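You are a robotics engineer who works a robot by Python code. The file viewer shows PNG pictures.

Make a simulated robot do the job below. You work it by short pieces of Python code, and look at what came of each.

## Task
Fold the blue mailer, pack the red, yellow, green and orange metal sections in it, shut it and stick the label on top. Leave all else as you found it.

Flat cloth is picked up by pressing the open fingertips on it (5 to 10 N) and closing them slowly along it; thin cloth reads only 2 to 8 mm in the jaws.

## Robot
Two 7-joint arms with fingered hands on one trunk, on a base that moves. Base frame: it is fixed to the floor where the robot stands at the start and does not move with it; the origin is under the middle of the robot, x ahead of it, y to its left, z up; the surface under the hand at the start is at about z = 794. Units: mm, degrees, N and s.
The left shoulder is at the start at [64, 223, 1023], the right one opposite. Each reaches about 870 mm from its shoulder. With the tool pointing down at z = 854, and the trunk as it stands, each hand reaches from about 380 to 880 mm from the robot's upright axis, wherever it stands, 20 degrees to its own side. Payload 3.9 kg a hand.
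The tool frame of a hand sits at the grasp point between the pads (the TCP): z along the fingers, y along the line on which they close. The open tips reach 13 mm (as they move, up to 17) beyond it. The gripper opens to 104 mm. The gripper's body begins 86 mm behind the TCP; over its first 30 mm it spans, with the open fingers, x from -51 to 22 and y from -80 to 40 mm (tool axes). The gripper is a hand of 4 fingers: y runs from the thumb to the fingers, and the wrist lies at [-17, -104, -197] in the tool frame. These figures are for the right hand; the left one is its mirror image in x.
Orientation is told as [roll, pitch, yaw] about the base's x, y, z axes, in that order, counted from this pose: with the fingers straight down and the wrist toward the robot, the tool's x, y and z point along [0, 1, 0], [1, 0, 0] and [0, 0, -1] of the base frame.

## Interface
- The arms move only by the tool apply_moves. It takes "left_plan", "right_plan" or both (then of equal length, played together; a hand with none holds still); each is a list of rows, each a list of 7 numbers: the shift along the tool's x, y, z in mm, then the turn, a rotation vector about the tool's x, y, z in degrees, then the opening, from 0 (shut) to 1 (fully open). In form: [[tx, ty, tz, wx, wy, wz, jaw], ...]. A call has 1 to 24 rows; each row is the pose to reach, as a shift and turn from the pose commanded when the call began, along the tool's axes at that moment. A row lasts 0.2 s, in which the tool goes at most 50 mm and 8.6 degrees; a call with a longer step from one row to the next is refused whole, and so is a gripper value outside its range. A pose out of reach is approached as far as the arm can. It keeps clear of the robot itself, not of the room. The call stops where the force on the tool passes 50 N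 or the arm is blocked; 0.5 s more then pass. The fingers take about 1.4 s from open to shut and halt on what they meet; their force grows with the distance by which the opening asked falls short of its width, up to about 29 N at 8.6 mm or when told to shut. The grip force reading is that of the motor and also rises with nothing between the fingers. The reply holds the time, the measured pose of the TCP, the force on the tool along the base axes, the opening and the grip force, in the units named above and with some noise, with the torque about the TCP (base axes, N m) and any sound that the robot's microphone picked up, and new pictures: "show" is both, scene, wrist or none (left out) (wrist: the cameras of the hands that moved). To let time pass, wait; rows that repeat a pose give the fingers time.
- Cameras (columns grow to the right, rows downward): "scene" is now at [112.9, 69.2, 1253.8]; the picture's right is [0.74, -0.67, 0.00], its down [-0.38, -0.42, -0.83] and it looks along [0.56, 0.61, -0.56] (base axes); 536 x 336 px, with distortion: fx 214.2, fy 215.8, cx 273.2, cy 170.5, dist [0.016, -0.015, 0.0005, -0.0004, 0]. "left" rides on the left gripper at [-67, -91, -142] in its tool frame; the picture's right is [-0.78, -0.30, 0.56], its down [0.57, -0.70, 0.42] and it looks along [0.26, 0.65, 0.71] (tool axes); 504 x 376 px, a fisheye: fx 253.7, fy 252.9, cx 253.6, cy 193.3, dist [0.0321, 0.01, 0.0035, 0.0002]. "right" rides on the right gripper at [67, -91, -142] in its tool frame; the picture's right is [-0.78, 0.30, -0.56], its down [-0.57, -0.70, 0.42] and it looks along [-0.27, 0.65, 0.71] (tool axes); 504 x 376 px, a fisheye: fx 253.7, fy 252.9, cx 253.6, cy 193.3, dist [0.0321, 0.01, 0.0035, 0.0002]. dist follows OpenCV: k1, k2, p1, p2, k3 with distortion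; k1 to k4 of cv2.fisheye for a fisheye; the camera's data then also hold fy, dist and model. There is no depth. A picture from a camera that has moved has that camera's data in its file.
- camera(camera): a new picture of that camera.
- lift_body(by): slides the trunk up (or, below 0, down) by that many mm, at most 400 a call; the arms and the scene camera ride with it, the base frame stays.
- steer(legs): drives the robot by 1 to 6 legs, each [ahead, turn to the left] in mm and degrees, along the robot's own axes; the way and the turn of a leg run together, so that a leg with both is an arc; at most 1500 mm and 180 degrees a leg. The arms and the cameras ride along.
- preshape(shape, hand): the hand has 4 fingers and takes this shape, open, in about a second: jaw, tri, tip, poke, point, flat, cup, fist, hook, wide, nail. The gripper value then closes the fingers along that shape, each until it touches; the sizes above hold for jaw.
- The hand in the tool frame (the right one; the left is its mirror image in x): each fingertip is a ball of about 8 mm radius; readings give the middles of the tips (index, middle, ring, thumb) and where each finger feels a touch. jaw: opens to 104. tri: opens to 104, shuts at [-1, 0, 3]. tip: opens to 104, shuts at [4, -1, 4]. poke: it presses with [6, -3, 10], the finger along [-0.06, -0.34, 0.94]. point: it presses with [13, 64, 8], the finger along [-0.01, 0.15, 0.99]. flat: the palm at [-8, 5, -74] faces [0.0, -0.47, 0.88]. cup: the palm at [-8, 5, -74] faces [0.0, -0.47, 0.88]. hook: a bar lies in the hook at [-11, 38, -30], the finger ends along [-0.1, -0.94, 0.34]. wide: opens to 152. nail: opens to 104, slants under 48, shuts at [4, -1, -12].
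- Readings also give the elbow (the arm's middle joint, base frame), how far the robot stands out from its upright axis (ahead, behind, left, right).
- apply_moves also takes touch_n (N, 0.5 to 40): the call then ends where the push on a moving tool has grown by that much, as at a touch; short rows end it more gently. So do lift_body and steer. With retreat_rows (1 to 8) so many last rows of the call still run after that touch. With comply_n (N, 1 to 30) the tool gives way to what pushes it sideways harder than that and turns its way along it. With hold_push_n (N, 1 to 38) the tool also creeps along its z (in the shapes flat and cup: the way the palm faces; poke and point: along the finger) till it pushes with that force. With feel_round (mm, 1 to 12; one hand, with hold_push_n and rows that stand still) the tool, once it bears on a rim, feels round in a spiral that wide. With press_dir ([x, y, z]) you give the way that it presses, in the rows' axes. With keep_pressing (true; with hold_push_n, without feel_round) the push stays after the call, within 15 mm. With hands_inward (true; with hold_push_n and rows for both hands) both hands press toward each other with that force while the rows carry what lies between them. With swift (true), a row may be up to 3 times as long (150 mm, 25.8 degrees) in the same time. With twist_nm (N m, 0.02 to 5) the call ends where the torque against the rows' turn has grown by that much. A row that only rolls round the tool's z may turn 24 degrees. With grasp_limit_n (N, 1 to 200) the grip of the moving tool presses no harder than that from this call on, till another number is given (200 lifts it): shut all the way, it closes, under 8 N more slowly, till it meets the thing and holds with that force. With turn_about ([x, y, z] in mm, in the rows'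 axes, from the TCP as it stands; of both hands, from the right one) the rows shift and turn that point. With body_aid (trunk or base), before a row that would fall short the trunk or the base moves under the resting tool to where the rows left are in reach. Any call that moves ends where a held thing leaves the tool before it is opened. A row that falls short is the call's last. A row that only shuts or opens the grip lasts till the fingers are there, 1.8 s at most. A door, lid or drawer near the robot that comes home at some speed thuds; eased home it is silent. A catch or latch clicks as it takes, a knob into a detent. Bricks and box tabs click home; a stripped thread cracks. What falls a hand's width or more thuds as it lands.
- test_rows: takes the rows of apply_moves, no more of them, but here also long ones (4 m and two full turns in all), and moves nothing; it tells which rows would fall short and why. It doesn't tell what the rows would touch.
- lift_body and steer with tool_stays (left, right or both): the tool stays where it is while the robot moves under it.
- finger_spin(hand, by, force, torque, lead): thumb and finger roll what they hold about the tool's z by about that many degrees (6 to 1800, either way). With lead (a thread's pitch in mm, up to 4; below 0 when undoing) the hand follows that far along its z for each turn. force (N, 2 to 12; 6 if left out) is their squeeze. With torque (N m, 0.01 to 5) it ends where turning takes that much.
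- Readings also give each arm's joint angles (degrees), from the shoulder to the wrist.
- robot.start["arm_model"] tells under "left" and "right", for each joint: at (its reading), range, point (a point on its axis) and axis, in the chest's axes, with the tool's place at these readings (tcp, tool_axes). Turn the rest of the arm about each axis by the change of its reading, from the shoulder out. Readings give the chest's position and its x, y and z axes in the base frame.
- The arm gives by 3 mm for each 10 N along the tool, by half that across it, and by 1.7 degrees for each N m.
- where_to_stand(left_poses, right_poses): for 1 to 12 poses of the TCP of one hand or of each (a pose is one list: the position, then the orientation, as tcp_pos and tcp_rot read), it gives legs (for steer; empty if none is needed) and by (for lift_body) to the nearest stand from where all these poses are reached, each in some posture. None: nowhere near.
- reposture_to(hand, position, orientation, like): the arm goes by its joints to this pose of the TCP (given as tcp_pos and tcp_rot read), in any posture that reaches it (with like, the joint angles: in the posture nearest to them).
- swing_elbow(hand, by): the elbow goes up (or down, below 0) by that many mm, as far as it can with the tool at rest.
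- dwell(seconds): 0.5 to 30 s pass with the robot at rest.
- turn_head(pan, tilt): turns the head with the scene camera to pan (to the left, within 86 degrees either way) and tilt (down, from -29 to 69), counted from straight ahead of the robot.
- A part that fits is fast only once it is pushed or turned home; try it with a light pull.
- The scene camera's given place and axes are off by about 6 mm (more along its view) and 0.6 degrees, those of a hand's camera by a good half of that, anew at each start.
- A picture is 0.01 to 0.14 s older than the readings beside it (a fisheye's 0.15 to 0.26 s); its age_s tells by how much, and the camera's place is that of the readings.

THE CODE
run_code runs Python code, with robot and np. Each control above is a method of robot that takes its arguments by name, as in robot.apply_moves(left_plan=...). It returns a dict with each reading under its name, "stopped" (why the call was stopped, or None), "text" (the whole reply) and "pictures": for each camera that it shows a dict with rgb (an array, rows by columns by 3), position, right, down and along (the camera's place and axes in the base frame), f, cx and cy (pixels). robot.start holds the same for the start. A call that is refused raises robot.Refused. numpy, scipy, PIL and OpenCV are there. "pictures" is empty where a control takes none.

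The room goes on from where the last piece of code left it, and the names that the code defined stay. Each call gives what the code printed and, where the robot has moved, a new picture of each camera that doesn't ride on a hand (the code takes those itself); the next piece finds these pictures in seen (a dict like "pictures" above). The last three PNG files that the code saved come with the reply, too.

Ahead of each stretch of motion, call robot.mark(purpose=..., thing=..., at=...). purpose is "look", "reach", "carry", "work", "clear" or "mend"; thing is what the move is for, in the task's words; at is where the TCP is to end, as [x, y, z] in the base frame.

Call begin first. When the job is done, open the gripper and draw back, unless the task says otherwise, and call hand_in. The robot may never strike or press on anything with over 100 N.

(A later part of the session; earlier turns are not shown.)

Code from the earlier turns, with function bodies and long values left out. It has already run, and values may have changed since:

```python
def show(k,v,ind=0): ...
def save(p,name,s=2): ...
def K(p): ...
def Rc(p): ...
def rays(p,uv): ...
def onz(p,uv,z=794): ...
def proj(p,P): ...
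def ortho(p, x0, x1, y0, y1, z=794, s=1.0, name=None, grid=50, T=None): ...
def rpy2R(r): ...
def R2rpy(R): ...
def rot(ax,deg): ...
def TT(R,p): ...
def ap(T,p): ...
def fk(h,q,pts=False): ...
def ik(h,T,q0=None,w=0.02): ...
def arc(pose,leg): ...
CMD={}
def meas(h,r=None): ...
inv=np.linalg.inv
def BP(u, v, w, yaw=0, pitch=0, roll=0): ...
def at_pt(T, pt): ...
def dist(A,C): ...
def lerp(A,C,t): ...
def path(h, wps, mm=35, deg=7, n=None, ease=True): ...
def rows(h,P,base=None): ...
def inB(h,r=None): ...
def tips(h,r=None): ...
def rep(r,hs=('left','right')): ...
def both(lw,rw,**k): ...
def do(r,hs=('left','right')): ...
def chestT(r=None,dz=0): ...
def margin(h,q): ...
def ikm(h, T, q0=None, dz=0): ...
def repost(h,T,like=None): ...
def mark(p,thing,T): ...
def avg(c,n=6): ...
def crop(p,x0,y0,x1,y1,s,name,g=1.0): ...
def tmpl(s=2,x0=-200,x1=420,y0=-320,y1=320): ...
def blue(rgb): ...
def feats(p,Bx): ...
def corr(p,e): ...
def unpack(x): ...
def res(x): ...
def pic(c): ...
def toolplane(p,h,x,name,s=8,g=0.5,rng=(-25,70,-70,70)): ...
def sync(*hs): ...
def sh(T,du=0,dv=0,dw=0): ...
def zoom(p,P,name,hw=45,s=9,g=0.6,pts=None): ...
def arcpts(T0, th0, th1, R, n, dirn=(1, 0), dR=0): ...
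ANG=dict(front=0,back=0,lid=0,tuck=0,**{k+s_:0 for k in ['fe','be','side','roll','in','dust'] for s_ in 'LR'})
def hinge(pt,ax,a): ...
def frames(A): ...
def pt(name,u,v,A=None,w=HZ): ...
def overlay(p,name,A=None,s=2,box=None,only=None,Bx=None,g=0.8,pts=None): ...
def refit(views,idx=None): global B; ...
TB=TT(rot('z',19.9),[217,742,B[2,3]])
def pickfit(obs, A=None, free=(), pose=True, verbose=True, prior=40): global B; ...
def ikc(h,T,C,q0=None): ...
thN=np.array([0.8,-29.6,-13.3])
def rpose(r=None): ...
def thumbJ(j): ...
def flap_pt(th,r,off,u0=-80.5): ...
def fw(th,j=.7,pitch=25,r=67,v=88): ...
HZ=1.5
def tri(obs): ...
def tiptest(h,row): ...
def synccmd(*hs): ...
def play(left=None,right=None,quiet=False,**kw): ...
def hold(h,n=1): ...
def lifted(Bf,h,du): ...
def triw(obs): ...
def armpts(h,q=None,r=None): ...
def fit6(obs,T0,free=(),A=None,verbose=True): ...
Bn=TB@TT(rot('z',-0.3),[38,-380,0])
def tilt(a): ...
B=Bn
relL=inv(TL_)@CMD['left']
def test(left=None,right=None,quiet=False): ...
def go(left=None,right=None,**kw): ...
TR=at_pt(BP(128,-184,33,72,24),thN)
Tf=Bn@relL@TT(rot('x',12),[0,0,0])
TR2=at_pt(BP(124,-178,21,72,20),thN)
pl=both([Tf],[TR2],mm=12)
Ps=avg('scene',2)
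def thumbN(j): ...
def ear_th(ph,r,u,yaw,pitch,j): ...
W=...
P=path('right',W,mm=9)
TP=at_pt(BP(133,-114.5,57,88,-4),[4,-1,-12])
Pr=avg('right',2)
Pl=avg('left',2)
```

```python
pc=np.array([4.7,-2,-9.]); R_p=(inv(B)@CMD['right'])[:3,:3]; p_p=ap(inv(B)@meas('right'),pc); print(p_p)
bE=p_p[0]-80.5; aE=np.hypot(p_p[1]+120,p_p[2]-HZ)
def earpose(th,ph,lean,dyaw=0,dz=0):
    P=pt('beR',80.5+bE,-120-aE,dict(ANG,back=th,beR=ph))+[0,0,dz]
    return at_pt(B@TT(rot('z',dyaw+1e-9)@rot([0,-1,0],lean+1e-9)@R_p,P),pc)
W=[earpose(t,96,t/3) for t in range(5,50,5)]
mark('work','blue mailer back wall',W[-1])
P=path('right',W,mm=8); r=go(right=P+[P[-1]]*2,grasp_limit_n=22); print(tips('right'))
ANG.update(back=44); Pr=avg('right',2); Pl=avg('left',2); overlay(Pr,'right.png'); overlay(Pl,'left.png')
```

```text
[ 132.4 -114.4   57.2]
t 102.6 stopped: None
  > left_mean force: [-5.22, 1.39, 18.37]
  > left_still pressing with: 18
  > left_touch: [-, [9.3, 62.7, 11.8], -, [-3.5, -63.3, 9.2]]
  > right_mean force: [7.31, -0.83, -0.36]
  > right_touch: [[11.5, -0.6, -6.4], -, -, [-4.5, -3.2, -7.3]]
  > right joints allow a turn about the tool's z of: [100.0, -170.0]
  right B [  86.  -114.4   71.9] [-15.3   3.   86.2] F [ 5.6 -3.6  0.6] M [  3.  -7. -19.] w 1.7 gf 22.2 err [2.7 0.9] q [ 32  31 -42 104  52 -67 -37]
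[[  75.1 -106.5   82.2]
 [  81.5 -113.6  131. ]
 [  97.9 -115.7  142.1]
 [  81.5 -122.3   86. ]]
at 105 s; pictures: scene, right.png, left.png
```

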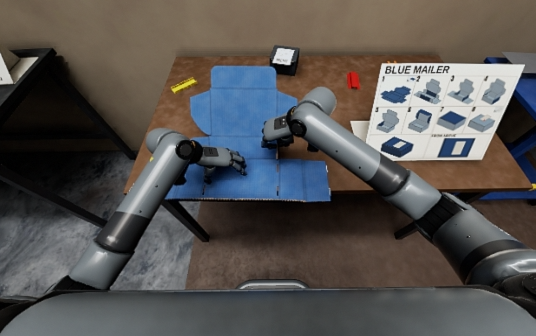

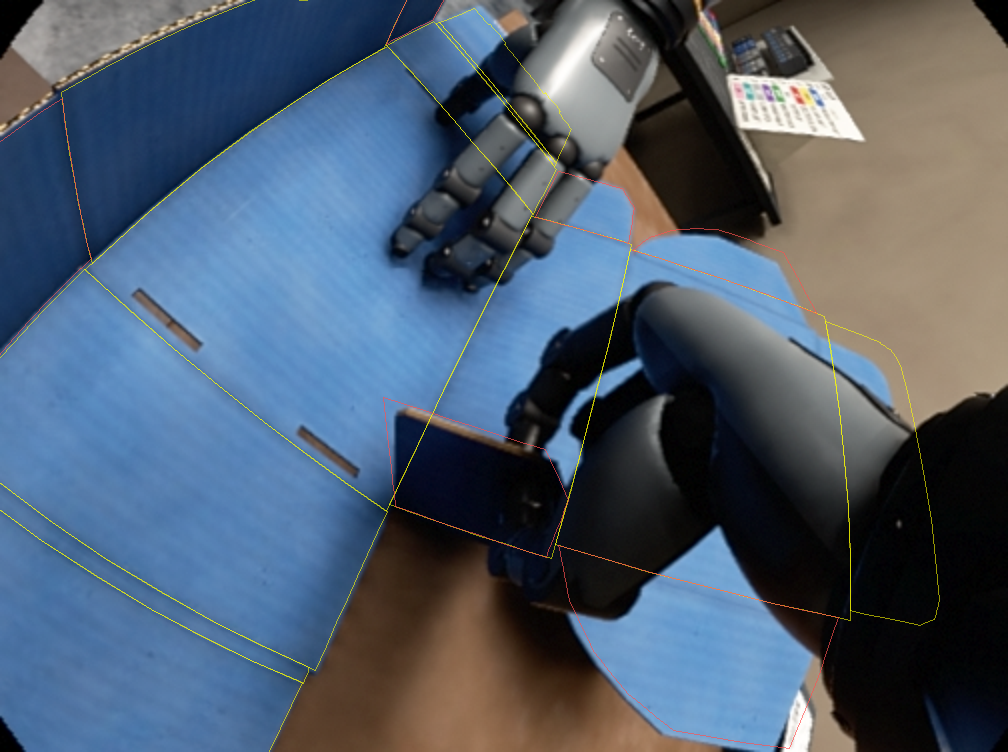

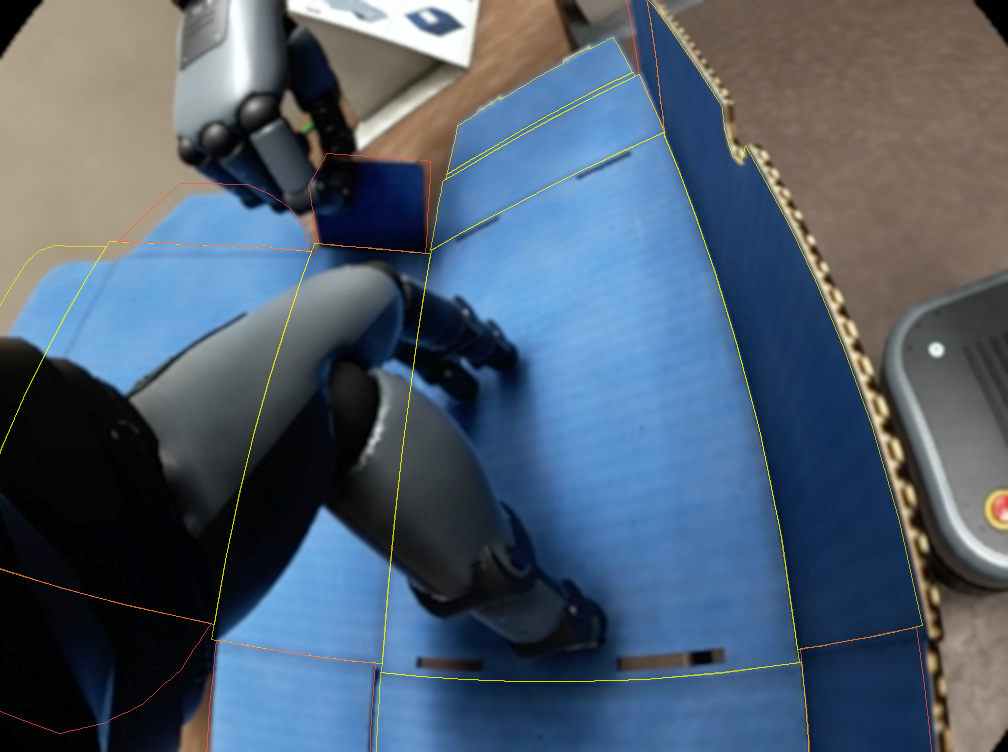

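```python
W=[earpose(t,np.interp(t,[45,90],[96,108]),t/3,dyaw=np.interp(t,[45,90],[0,-10])) for t in range(50,95,5)]
mark('work','blue mailer back wall',W[-1])
P=path('right',W,mm=8); r=go(right=P+[P[-1]]*2); print(tips('right'))
ANG.update(back=86,beR=108); Pr=avg('right',2); Pl=avg('left',2); Ps=pic('scene'); overlay(Pr,'right.png'); overlay(Pl,'left.png'); overlay(Ps,'scene.png',s=5,box=(130,50,400,240))
```

```text
t 107.8 stopped: None
  > left_mean force: [-3.14, 2.62, 17.88]
  > left_still pressing with: 18
  > left_touch: [-, [8.8, 63.5, 12.6], -, [-4.0, -62.9, 8.7]]
  > right_mean force: [3.55, -3.45, 4.58]
  > right_touch: [[11.1, -1.5, -8.0], -, -, [-0.9, -5.5, -7.7]]
  > right joints allow a turn about the tool's z of: [70.0, -230.0]
  right B [  37.7 -105.4   51.2] [-30.5   2.3  75.9] F [ 2.2 -4.8  3.8] M [ 10.  -6. -15.] w 3.1 gf 22.3 err [4.4 0.6] q [ 17  29 -51 115  14 -59 -21]
[[  26.2  -97.5   58.6]
 [  18.3 -100.9  107.1]
 [  30.8 -105.   122.1]
 [  27.8 -113.8   62. ]]
at 111 s; pictures: scene, right.png, left.png, scene.png
```

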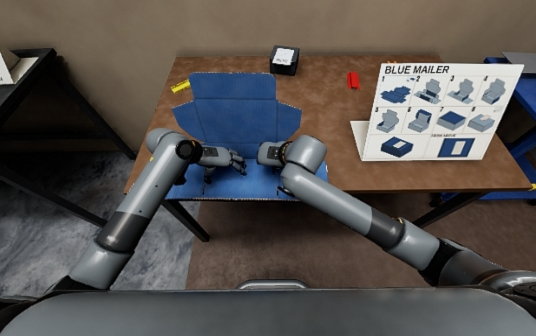

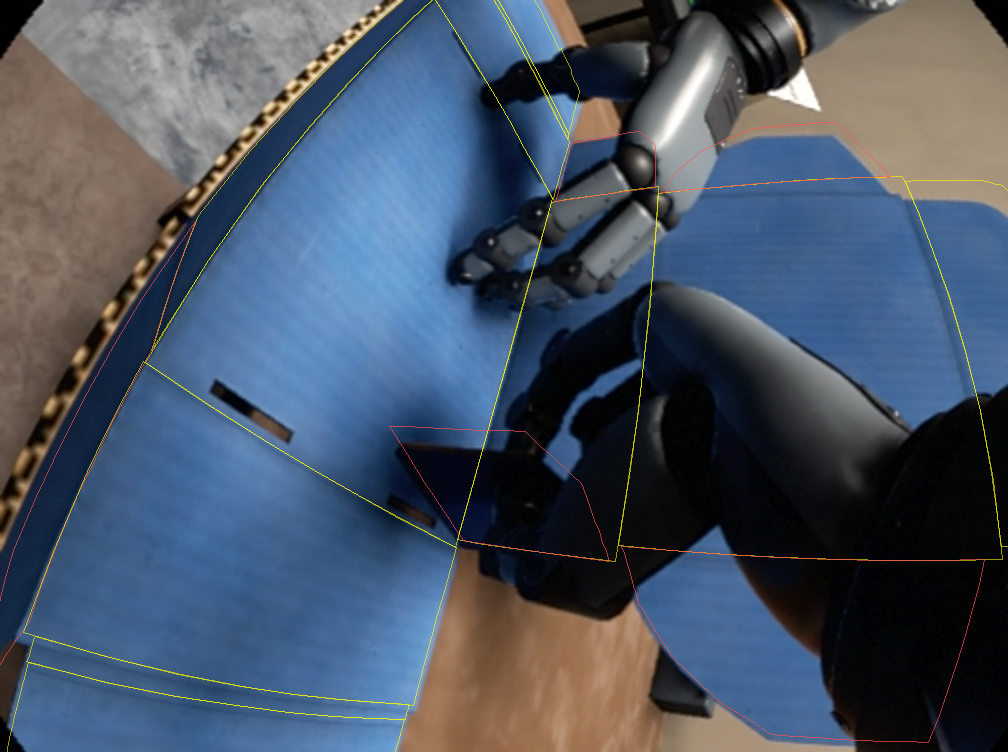

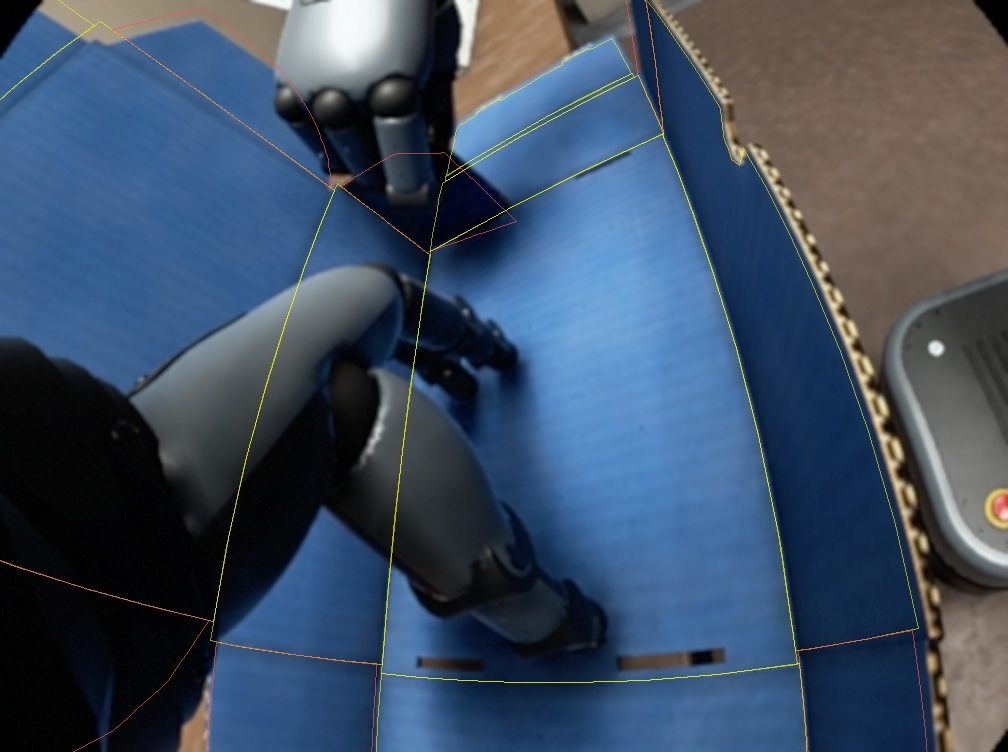

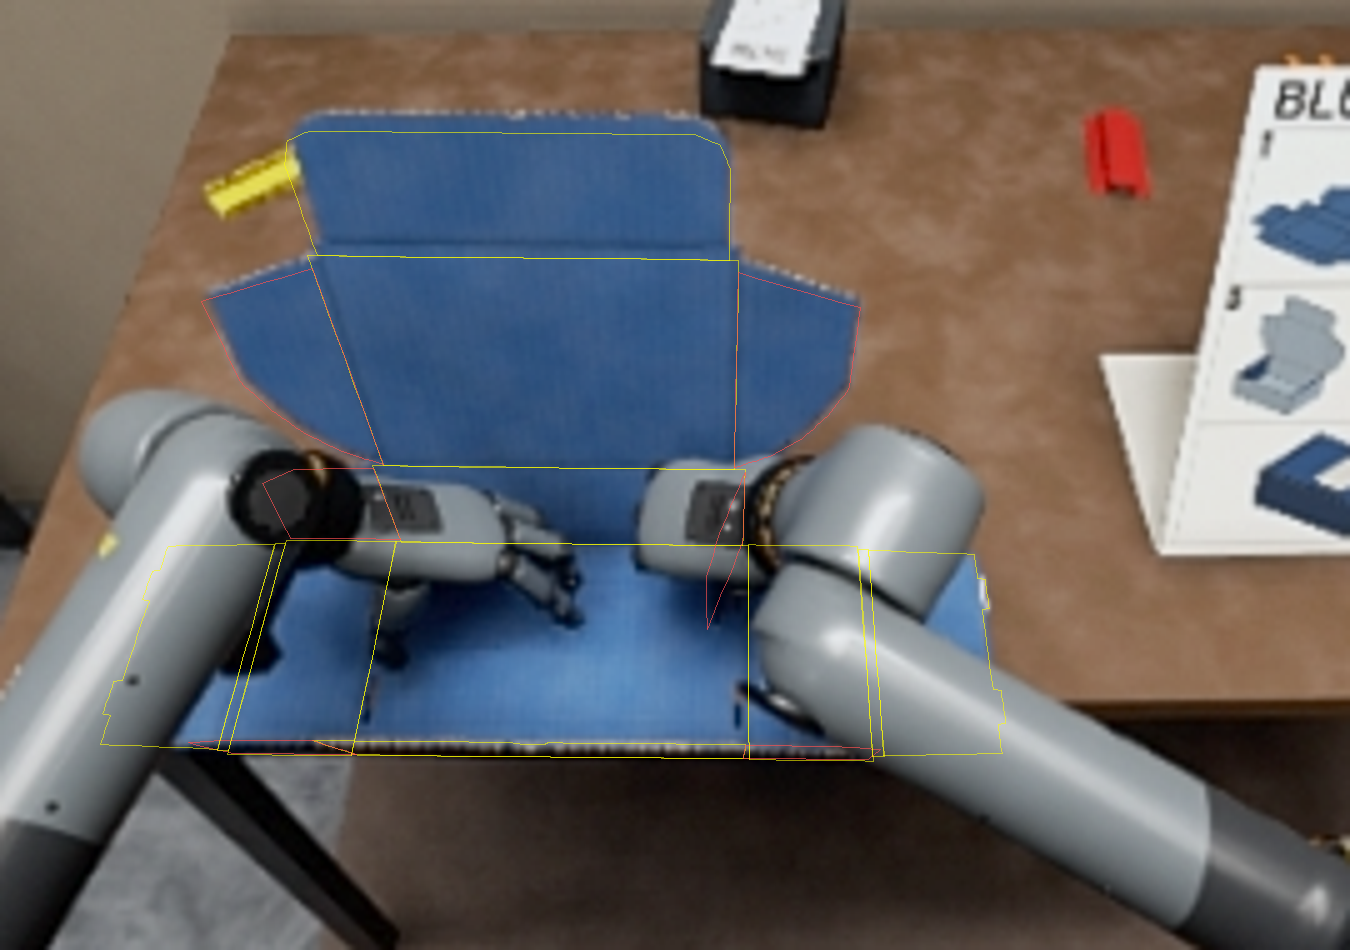

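```python
def hp(h,T,pts):
    P=np.array(pts,float).copy()
    if h=='left': P[:,0]*=-1
    return ap(inv(B)@T,P)
KEY=[[67,-91,-142],[-17,-137,-241],[-51,40,-80],[22,40,-80]]
T1=earpose(90,116,28,dyaw=-36,dz=-2)
print(hp('right',CMD['right'],KEY),hp('right',T1,KEY))
mark('work','blue mailer back ear',T1)
P=path('right',[T1],mm=5,deg=5); r=go(right=P+[P[-1]]*2,grasp_limit_n=200)
def downdir(h,d=(0,0,-1)): return [float(x) for x in CMD[h][:3,:3].T@(B[:3,:3]@np.array(d,float))]
r=play(right=hold('right',4),hold_push_n=13,press_dir=downdir('right'),keep_pressing=True); print(tips('right'))
ANG.update(back=88,beR=114); Pr=avg('right',2); Pl=avg('left',2); overlay(Pr,'right.png'); overlay(Pl,'left.png')
```

```text
[[-110.  -157.   141.2]
 [ -97.  -201.8  270.8]
 [  50.5  -61.2  140.8]
 [ -11.3  -47.8  104.4]] [[-114.4  -85.9  143.5]
 [-118.8 -134.5  272.3]
 [  71.7  -70.2  138.2]
 [  21.1  -30.2  104. ]]
t 113.2 stopped: None
  > left_mean force: [-3.84, 1.27, 18.52]
  > left_still pressing with: 18
  > left_touch: [-, [8.6, 63.4, 13.1], -, [-4.8, -62.5, 9.6]]
  > right_mean force: [3.77, 0.72, 1.55]
  > right_touch: [[2.0, -1.0, -9.3], -, -, [3.3, -5.0, -13.2]]
  > right joints allow a turn about the tool's z of: [70.0, -160.0]
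  right B [ 38.7 -98.9  48.5] [-27.9   2.3  50.6] F [ 4.2 -0.4  1.5] M [ 9. -3.  9.] w 3.2 gf 28.9 err [3.1 0.4] q [ 14  16 -51 108  -8 -71   1]
t 114.7 stopped: None
  > left_mean force: [-1.56, 1.14, 16.92]
  > left_still pressing with: 18
  > left_touch: [-, [9.2, 62.9, 12.1], -, [-4.2, -62.8, 9.3]]
  > right_mean force: [-0.51, 0.26, 5.66]
  > right_still pressing with: 13
  > right_touch: [[3.7, -1.0, -11.2], -, -, [3.2, -5.0, -14.2]]
  > right joints allow a turn about the tool's z of: [70.0, -160.0]
  right B [ 35.4 -97.6  41.5] [-27.8   2.1  50.6] F [-1.8 -0.1  6.6] M [2. 0. 4.] w 5.3 gf 29.2 err [9.5 0.6] q [ 14  16 -51 108  -9 -70   2]
[[ 27.3 -85.4  52. ]
 [ 21.8 -86.9  98.2]
 [ 31.8 -96.5 112.7]
 [ 22.8 -99.1  52.9]]
at 119 s; pictures: scene, right.png, left.png
```

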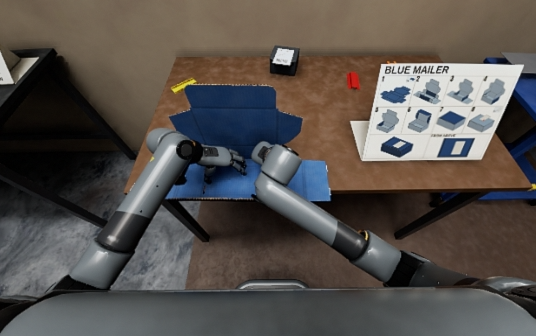

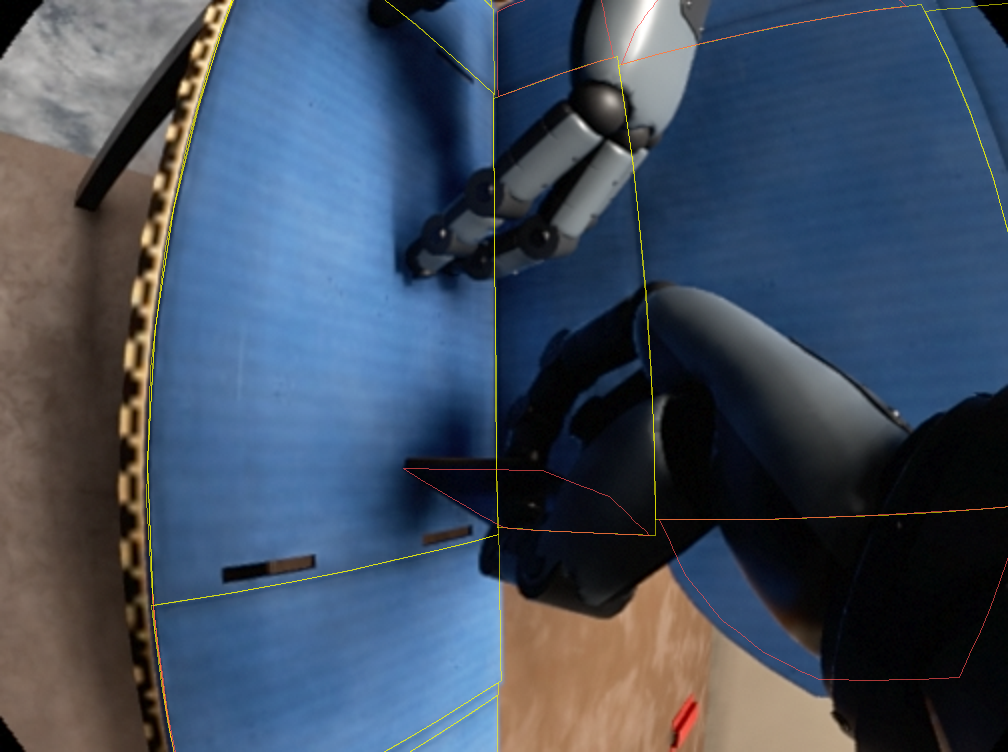

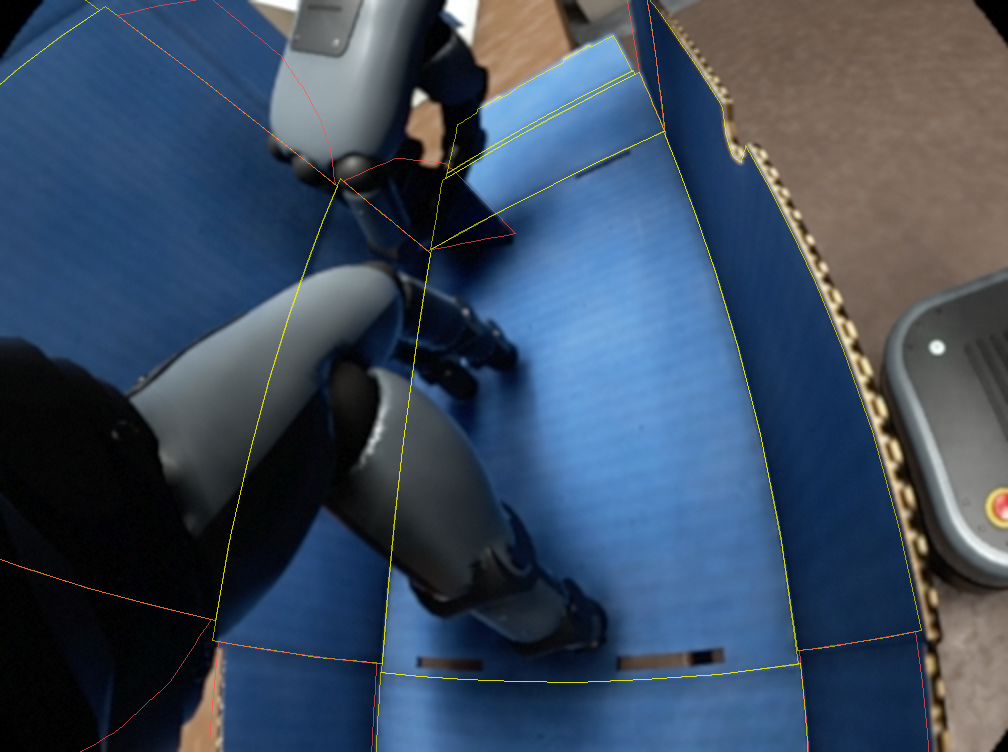

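```python
r=do(robot.dwell(seconds=0.5)); synccmd('left','right'); print(tips('right'),(inv(B)@CMD['right'])[:3,3])
Pl=avg('left',2); crop(Pl,100,0,330,170,5,'c.png',0.5)
```

```text
t 121.1 stopped: None
  > left_mean force: [-0.38, 2.07, 18.37]
  > left_still pressing with: 18
  > left_touch: [-, [8.3, 63.2, 12.2], -, [-4.8, -63.4, 8.6]]
  > right_mean force: [-3.57, -0.14, 12.67]
  > right_still pressing with: 13
  > right_touch: [[3.1, -1.4, -11.9], -, -, [3.6, -5.2, -14.0]]
  left B [ 4.8 53.2 14.9] [  0.8  -1.4 -68.6] F [-0.1  1.9 19.2] M [-47. -28.  -6.] w 89.7 gf 0.1 err [9.8 1.6] q [  4  29 -18 112  55 -76 -42]
  right B [ 35.5 -94.7  39. ] [-28.1   1.9  50.4] F [-3.2  0.6 12.6] M [ 5. -4.  4.] w 6.0 gf 29.0 err [8.4 0.7] q [ 13  16 -52 107  -9 -70   2]
[[ 27.1 -82.2  50.2]
 [ 21.6 -84.1  95.6]
 [ 31.4 -93.6 110.1]
 [ 22.5 -97.   51.2]] [ 37.3 -99.5  31.3]
at 126 s; pictures: scene, c.png
```

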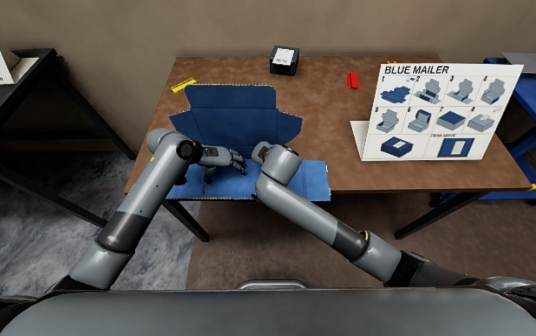

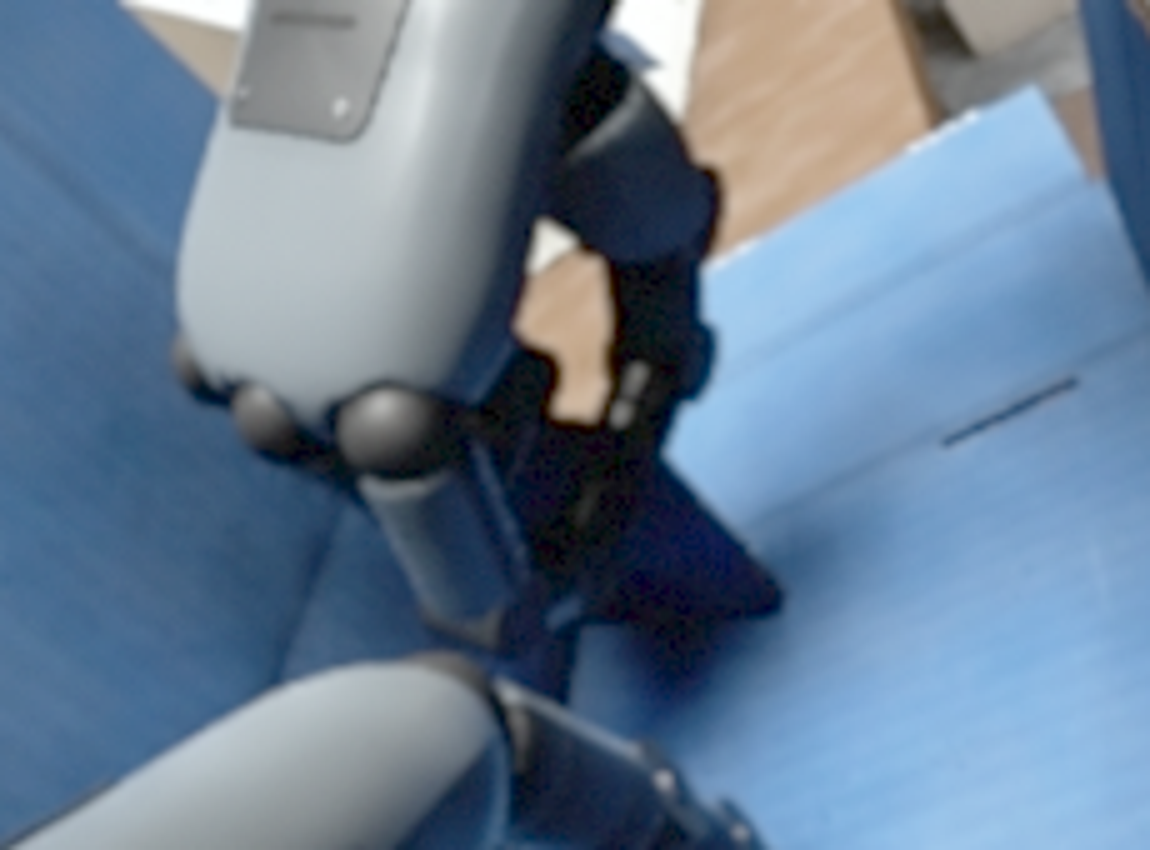

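```python
def idxJ(h,j): return np.array([(-1 if h=='left' else 1)*(7+5*j),8+51*j,3.8])
j=0.4
def be_pose(ph,r=64,w=52,yaw=-40,pitch=22):
    t=np.radians(ph); return at_pt(BP(82-r*np.sin(t)+10*np.cos(t),120+r*np.cos(t)+10*np.sin(t),w,yaw,pitch),idxJ('left',j))
W=[sh(CMD['left'],-3,3,30),(BP(-5,140,52,-60,8),0.6),(at_pt(BP(45,205,55,-45,20),idxJ('left',j)),j),at_pt(BP(78,218,54,-40,22),idxJ('left',j)),at_pt(BP(100,208,52,-40,22),idxJ('left',j)),at_pt(BP(101,186,52,-40,22),idxJ('left',j))]
mark('reach','blue mailer back ear',W[-1])
r=go(left=path('left',W,mm=22))
Pl=avg('left',2); Pr=avg('right',2); overlay(Pl,'left.png',pts=tips('left')); overlay(Pr,'right.png',pts=tips('left')); print(tips('left'))
```

```text
t 130.7 stopped: None
  > right_still pressing with: 13
  > right_touch: [[2.7, -1.4, -11.0], -, -, [3.1, -5.6, -14.7]]
  > left joints allow a turn about the tool's z of: [160.0, -70.0]
  left B [ 86.1 210.4  45.7] [  0.2 -22.  -40.4] F [-0.1  0.9 -0.2] M [-0. -1.  0.] w 40.8 gf 0.1 err [1.1 0.3] q [  1  27   8 101  70 -62 -49]
[[102.2 184.9  52.7]
 [114.3 201.2  52.8]
 [127.7 217.9  55.9]
 [ 66.2 226.8  32.8]]
at 131 s; pictures: scene, left.png, right.png
```

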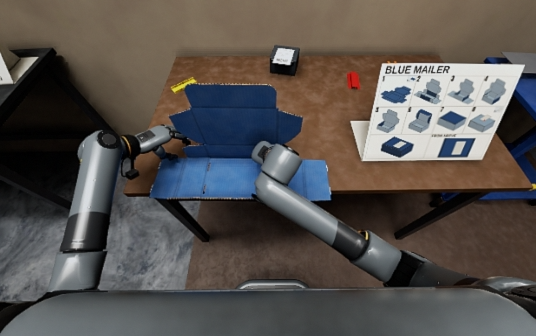

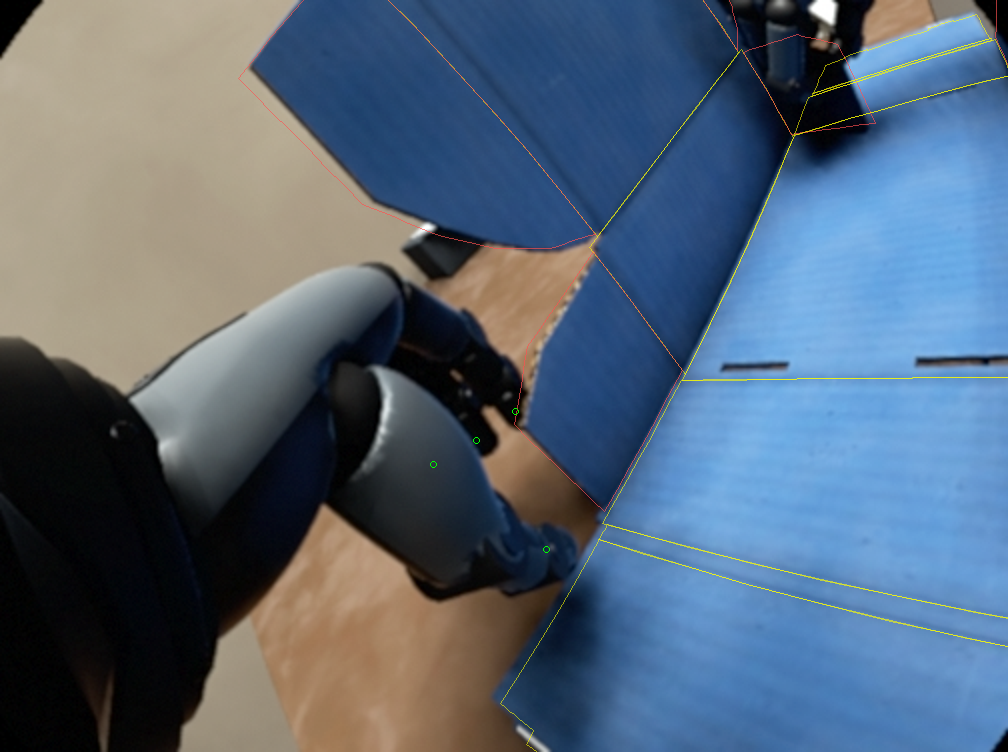

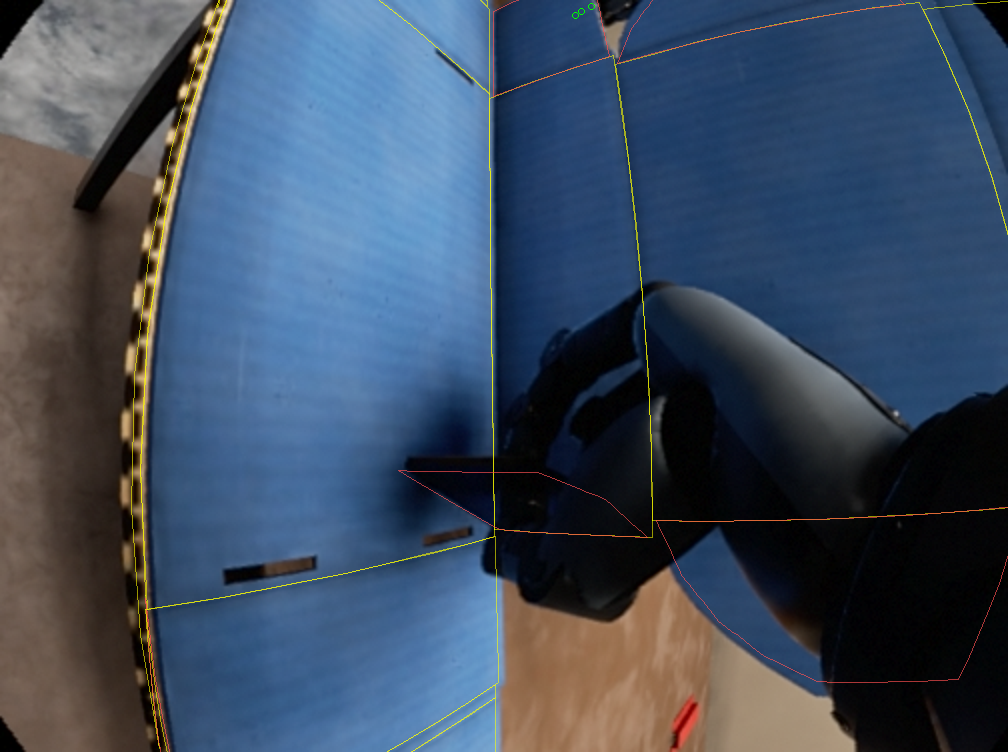

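```python
W=[be_pose(p,r=np.interp(p,[0,60],[65,61]),yaw=np.interp(p,[0,120],[-40,-25])) for p in range(0,125,8)]
mark('work','blue mailer back ear',W[-1])
P=path('left',W,mm=9); r=go(left=P+[P[-1]]*2); rep(r,('right',))
ANG.update(back=87,beL=118,beR=117)
Pl=avg('left',2); Pr=avg('right',2); overlay(Pl,'left.png'); overlay(Pr,'right.png'); print(tips('left'))
```

```text
t 135.0 stopped: None
  > left_mean force: [-1.6, 2.15, -0.87]
  > left_touch: [[-15.4, 43.4, -7.5], -, -, -]
  > right_mean force: [0.13, -1.86, 11.95]
  > right_still pressing with: 13
  > right_touch: [[7.7, 0.1, -9.2], -, -, [2.0, -4.5, -14.1]]
  > left joints allow a turn about the tool's z of: [280.0, -20.0]
  left B [  2.4 119.1  45.2] [  0.  -22.1 -24.8] F [-0.7  1.  -0.4] M [-2.  4.  1.] w 41.9 gf 0.1 err [1.2 0.3] q [-21  12  -5 127  34 -50 -26]
t 135.0 stopped: None
  > left_mean force: [-1.6, 2.15, -0.87]
  > left_touch: [[-15.4, 43.4, -7.5], -, -, -]
  > right_mean force: [0.13, -1.86, 11.95]
  > right_still pressing with: 13
  > right_touch: [[7.7, 0.1, -9.2], -, -, [2.0, -4.5, -14.1]]
  > left joints allow a turn about the tool's z of: [280.0, -20.0]
  right B [ 37.5 -97.8  39.3] [-27.9   1.7  50.1] F [-0.7 -2.7 14.2] M [25. -4. -7.] w 2.7 gf 28.9 err [8.1 0.9] q [ 13  16 -51 107  -9 -70   2]
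[[ 24.8  98.9  52.3]
 [ 32.  117.8  52.3]
 [ 40.5 137.5  55.3]
 [-21.4 129.8  31.3]]
at 135 s; pictures: scene, left.png, right.png
```

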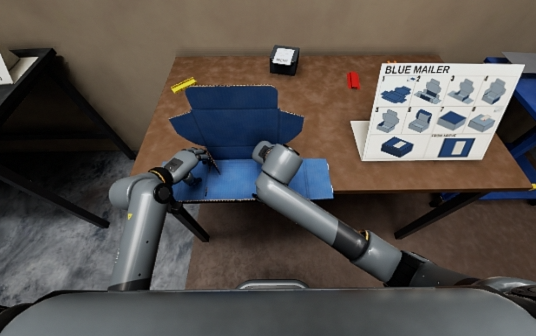

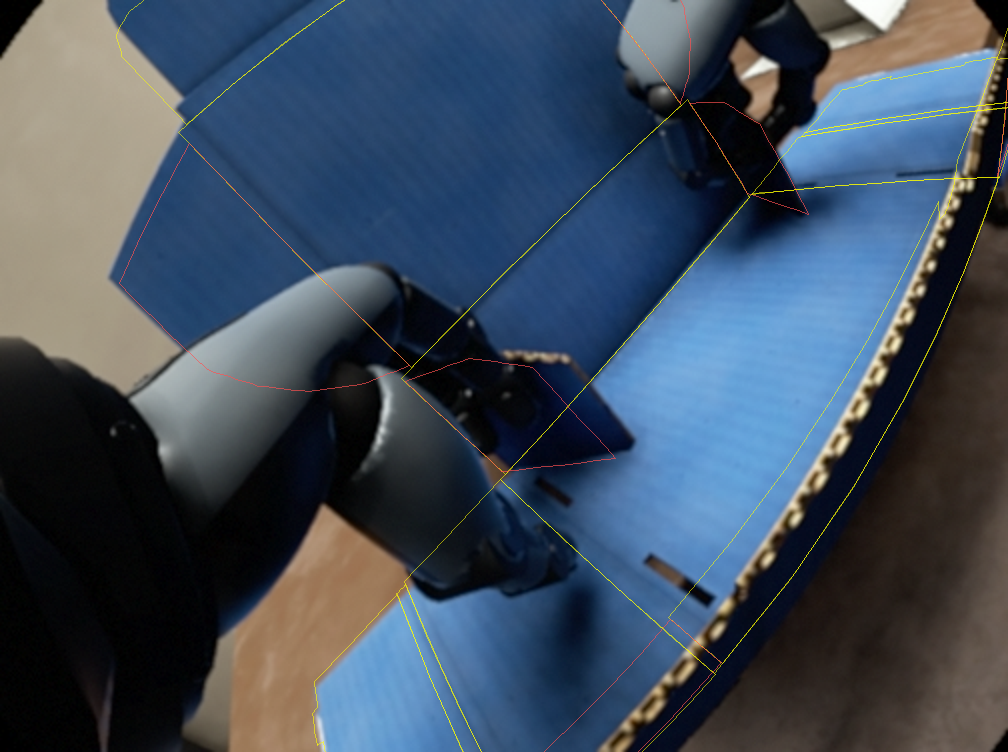

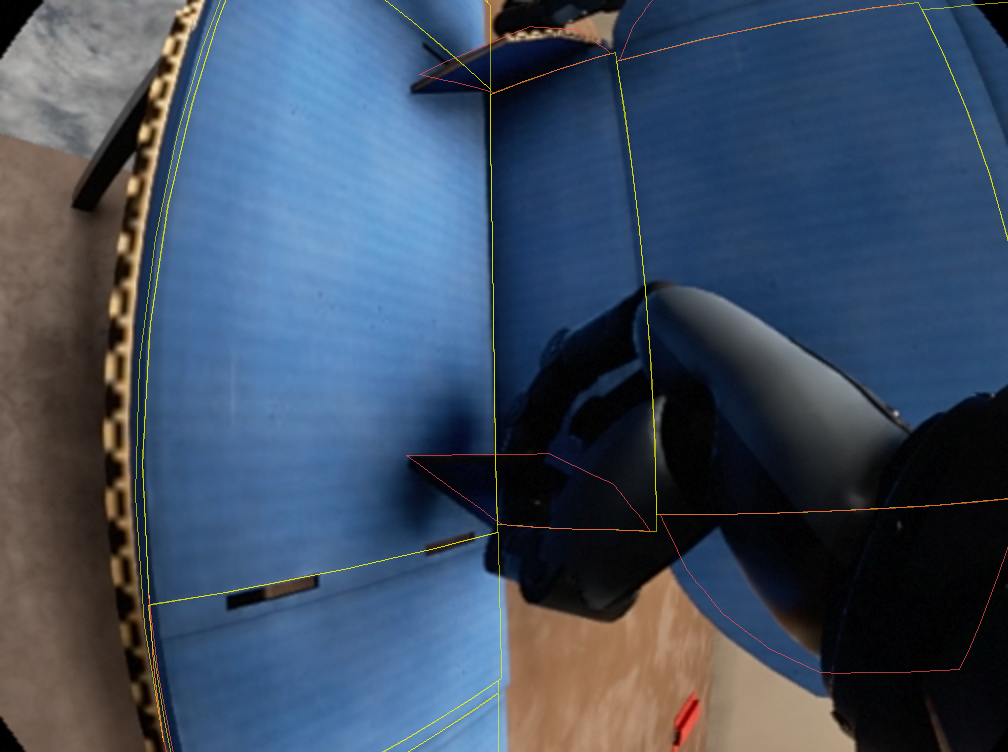

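```python
j=0.6
W=[be_pose(100,r=61,yaw=-27),(at_pt(BP(20,160,75,-32,24),idxJ('left',.45)),.45),(at_pt(BP(-60,200,105,-42,28),thumbJ(j)),j),at_pt(BP(-122,190,100,-45,30),thumbJ(j))]
mark('reach','blue mailer front ear',W[-1])
r=go(left=path('left',W,mm=22)); rep(r,('right',))
Pl=avg('left',2); Pr=avg('right',2); Ps=pic('scene')
ANG.update(beL=80); overlay(Pl,'left.png'); overlay(Pr,'right.png'); overlay(Ps,'scene.png',s=5,box=(130,50,400,240))
```

```text
t 137.6 stopped: None
  > right_still pressing with: 13
  > right_touch: [[7.3, -0.9, -8.8], -, -, [1.7, -3.9, -14.3]]
  > left joints allow a turn about the tool's z of: [180.0, -10.0]
  left B [-100.4  164.8  121.7] [  0.2 -30.2 -45.2] F [-0.2  0.2 -0.4] M [0. 0. 2.] w 62.0 gf 0.0 err [2.6 0.3] q [-35  25  21 139  88 -63 -54]
t 137.6 stopped: None
  > right_still pressing with: 13
  > right_touch: [[7.3, -0.9, -8.8], -, -, [1.7, -3.9, -14.3]]
  > left joints allow a turn about the tool's z of: [180.0, -10.0]
  right B [ 37.6 -97.9  39.1] [-27.9   1.9  50.1] F [ 0.9 -2.8 13. ] M [23. -4. -7.] w 3.4 gf 29.0 err [7.9 0.8] q [ 13  16 -51 107  -9 -70   2]
at 138 s; pictures: scene, left.png, right.png, scene.png
```

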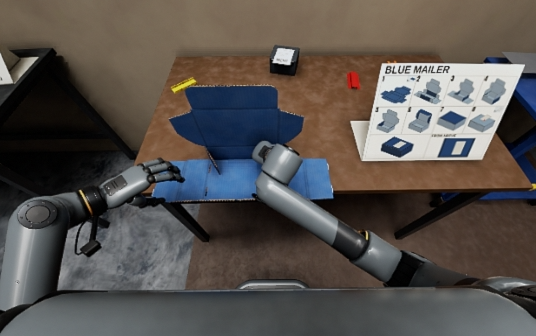

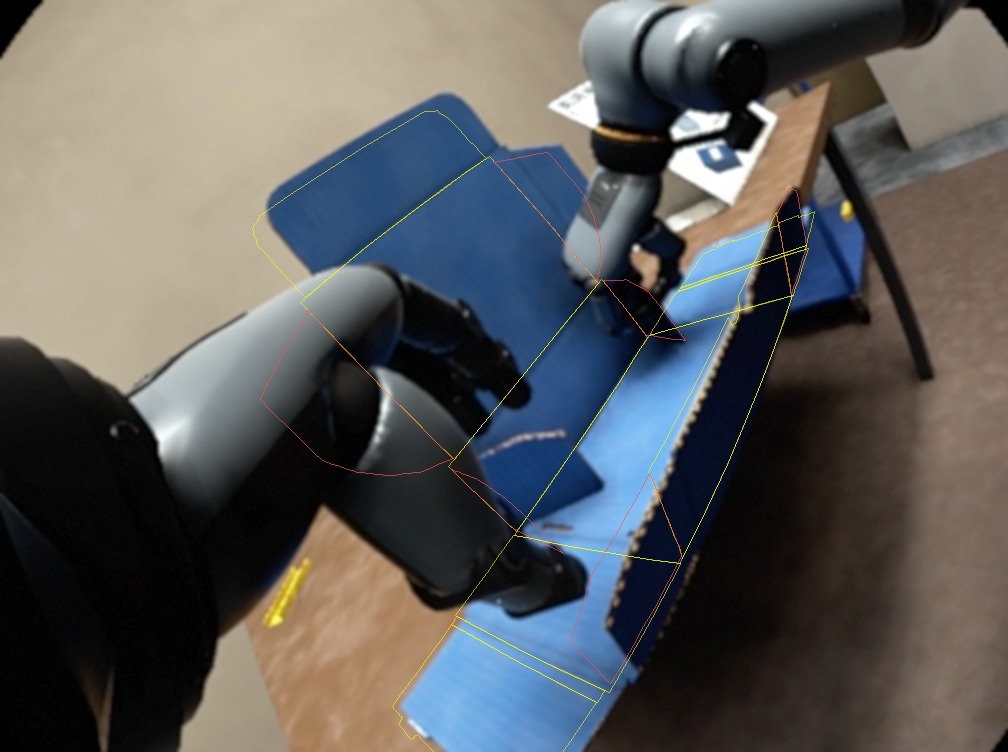

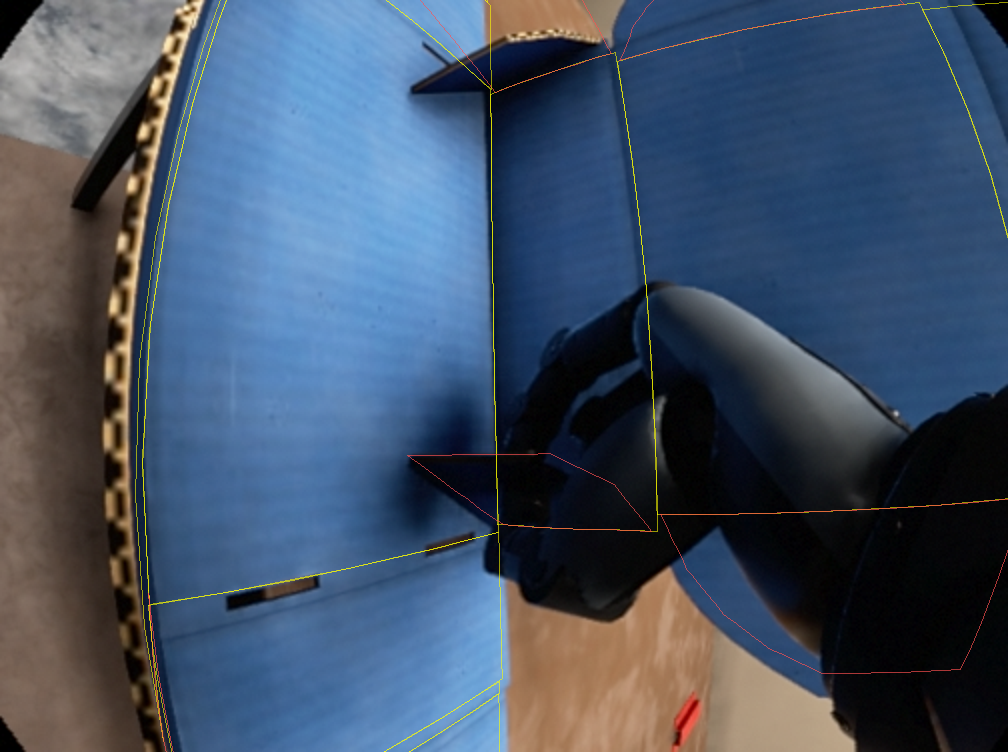

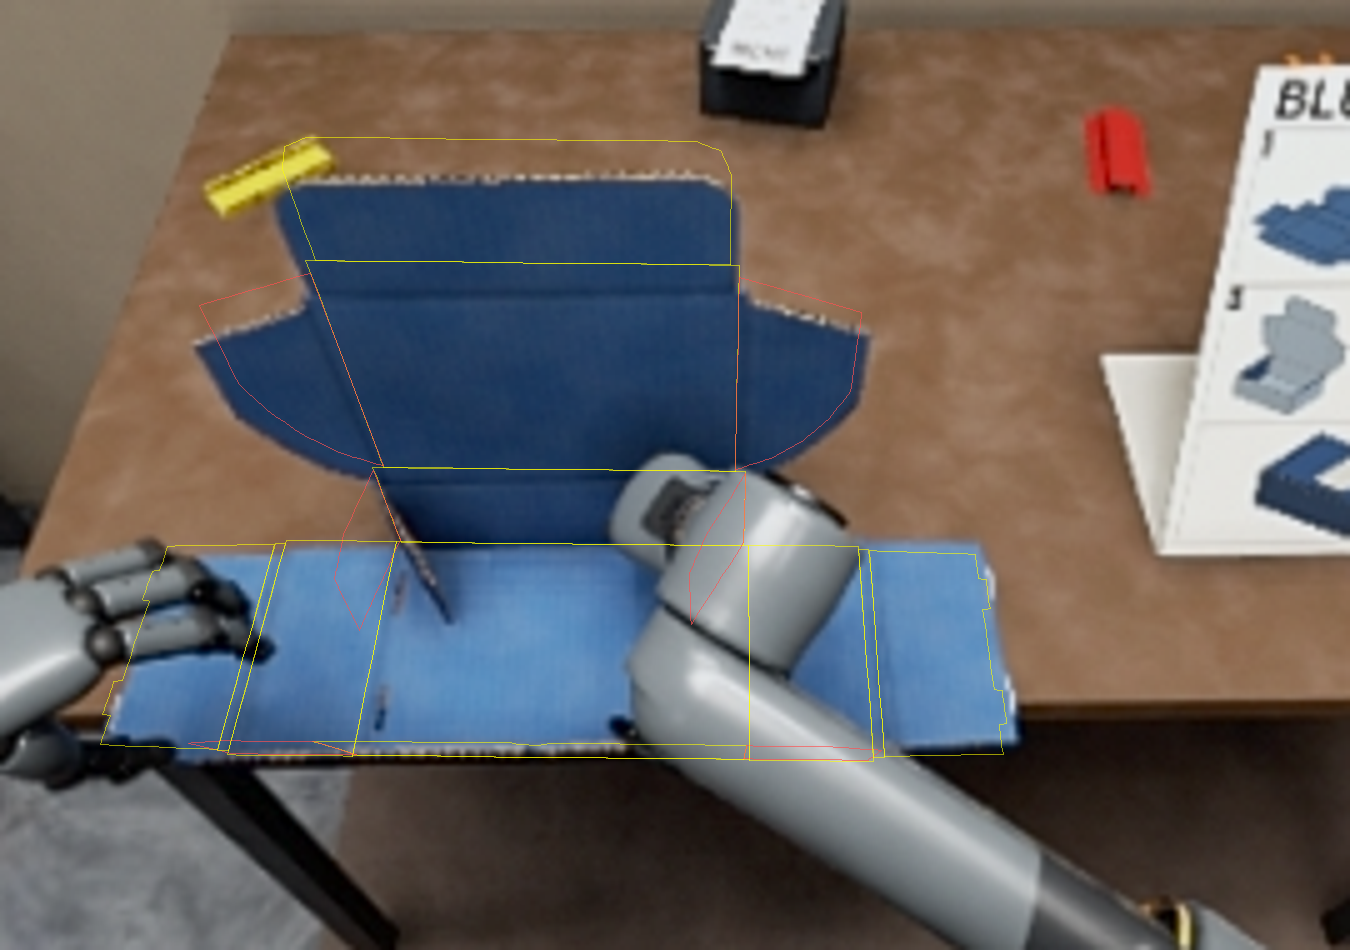

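```python
ANG.update(back=91,beL=128,beR=117)
Z=lambda x,y:(x+650,y+250)
ob=[(Pr,2,(227,602),'base',-59,-117),(Pr,2,(319,583),'base',-26,-117),(Pr,2,(425,44),'base',26,117),(Pr,2,(412,92),'beL',83.5,197),(Pr,2,(408,457),'beR',83.5,-197),
(Pl,2,(544,526),'base',59,117),(Pl,2,(572,527),'base',26,117),(Pl,2,(603,488),'beL',83.5,197),(Pl,2,(400,708),'inL',75,282),(Pl,2,(608,627),'feL',-140,197),(Pl,2,(560,146),'dustR',286,-180),
(Ps,5,Z(978,542),'inR',75,-282),(Ps,5,Z(1019,746),'inR',-75,-282),(Ps,5,Z(194,345),'dustL',286,180),(Ps,5,Z(870,335),'dustR',286,-180)]
pickfit(ob,free=['back','beL','beR','front','lid'])
overlay(Pl,'left.png'); print(inv(TB)@B)
```

```text
pickfit [-2.1 -7.6  1.9] {'back': np.float64(89.1), 'beL': np.float64(121.4), 'beR': np.float64(122.1), 'front': np.float64(68.0), 'lid': np.float64(5.5)} [ 0.5 -0.5 -0.1 -2.  -1.5  2.1 -1.  -0.6  0.4  0.1 -0.3 -0.1  0.4  0.8  1.2 -2.   1.  -0.7 -0.   0.1 -0.4 -1.8  0.5  0.7 -0.4 -0.6  0.3 -0.5  0.5 -0.4]
[[   1.    -0.     0.    34.8]
 [   0.     1.     0.  -380.8]
 [   0.     0.     1.     0. ]
 [   0.     0.     0.     1. ]]
at 138 s; pictures: left.png
```

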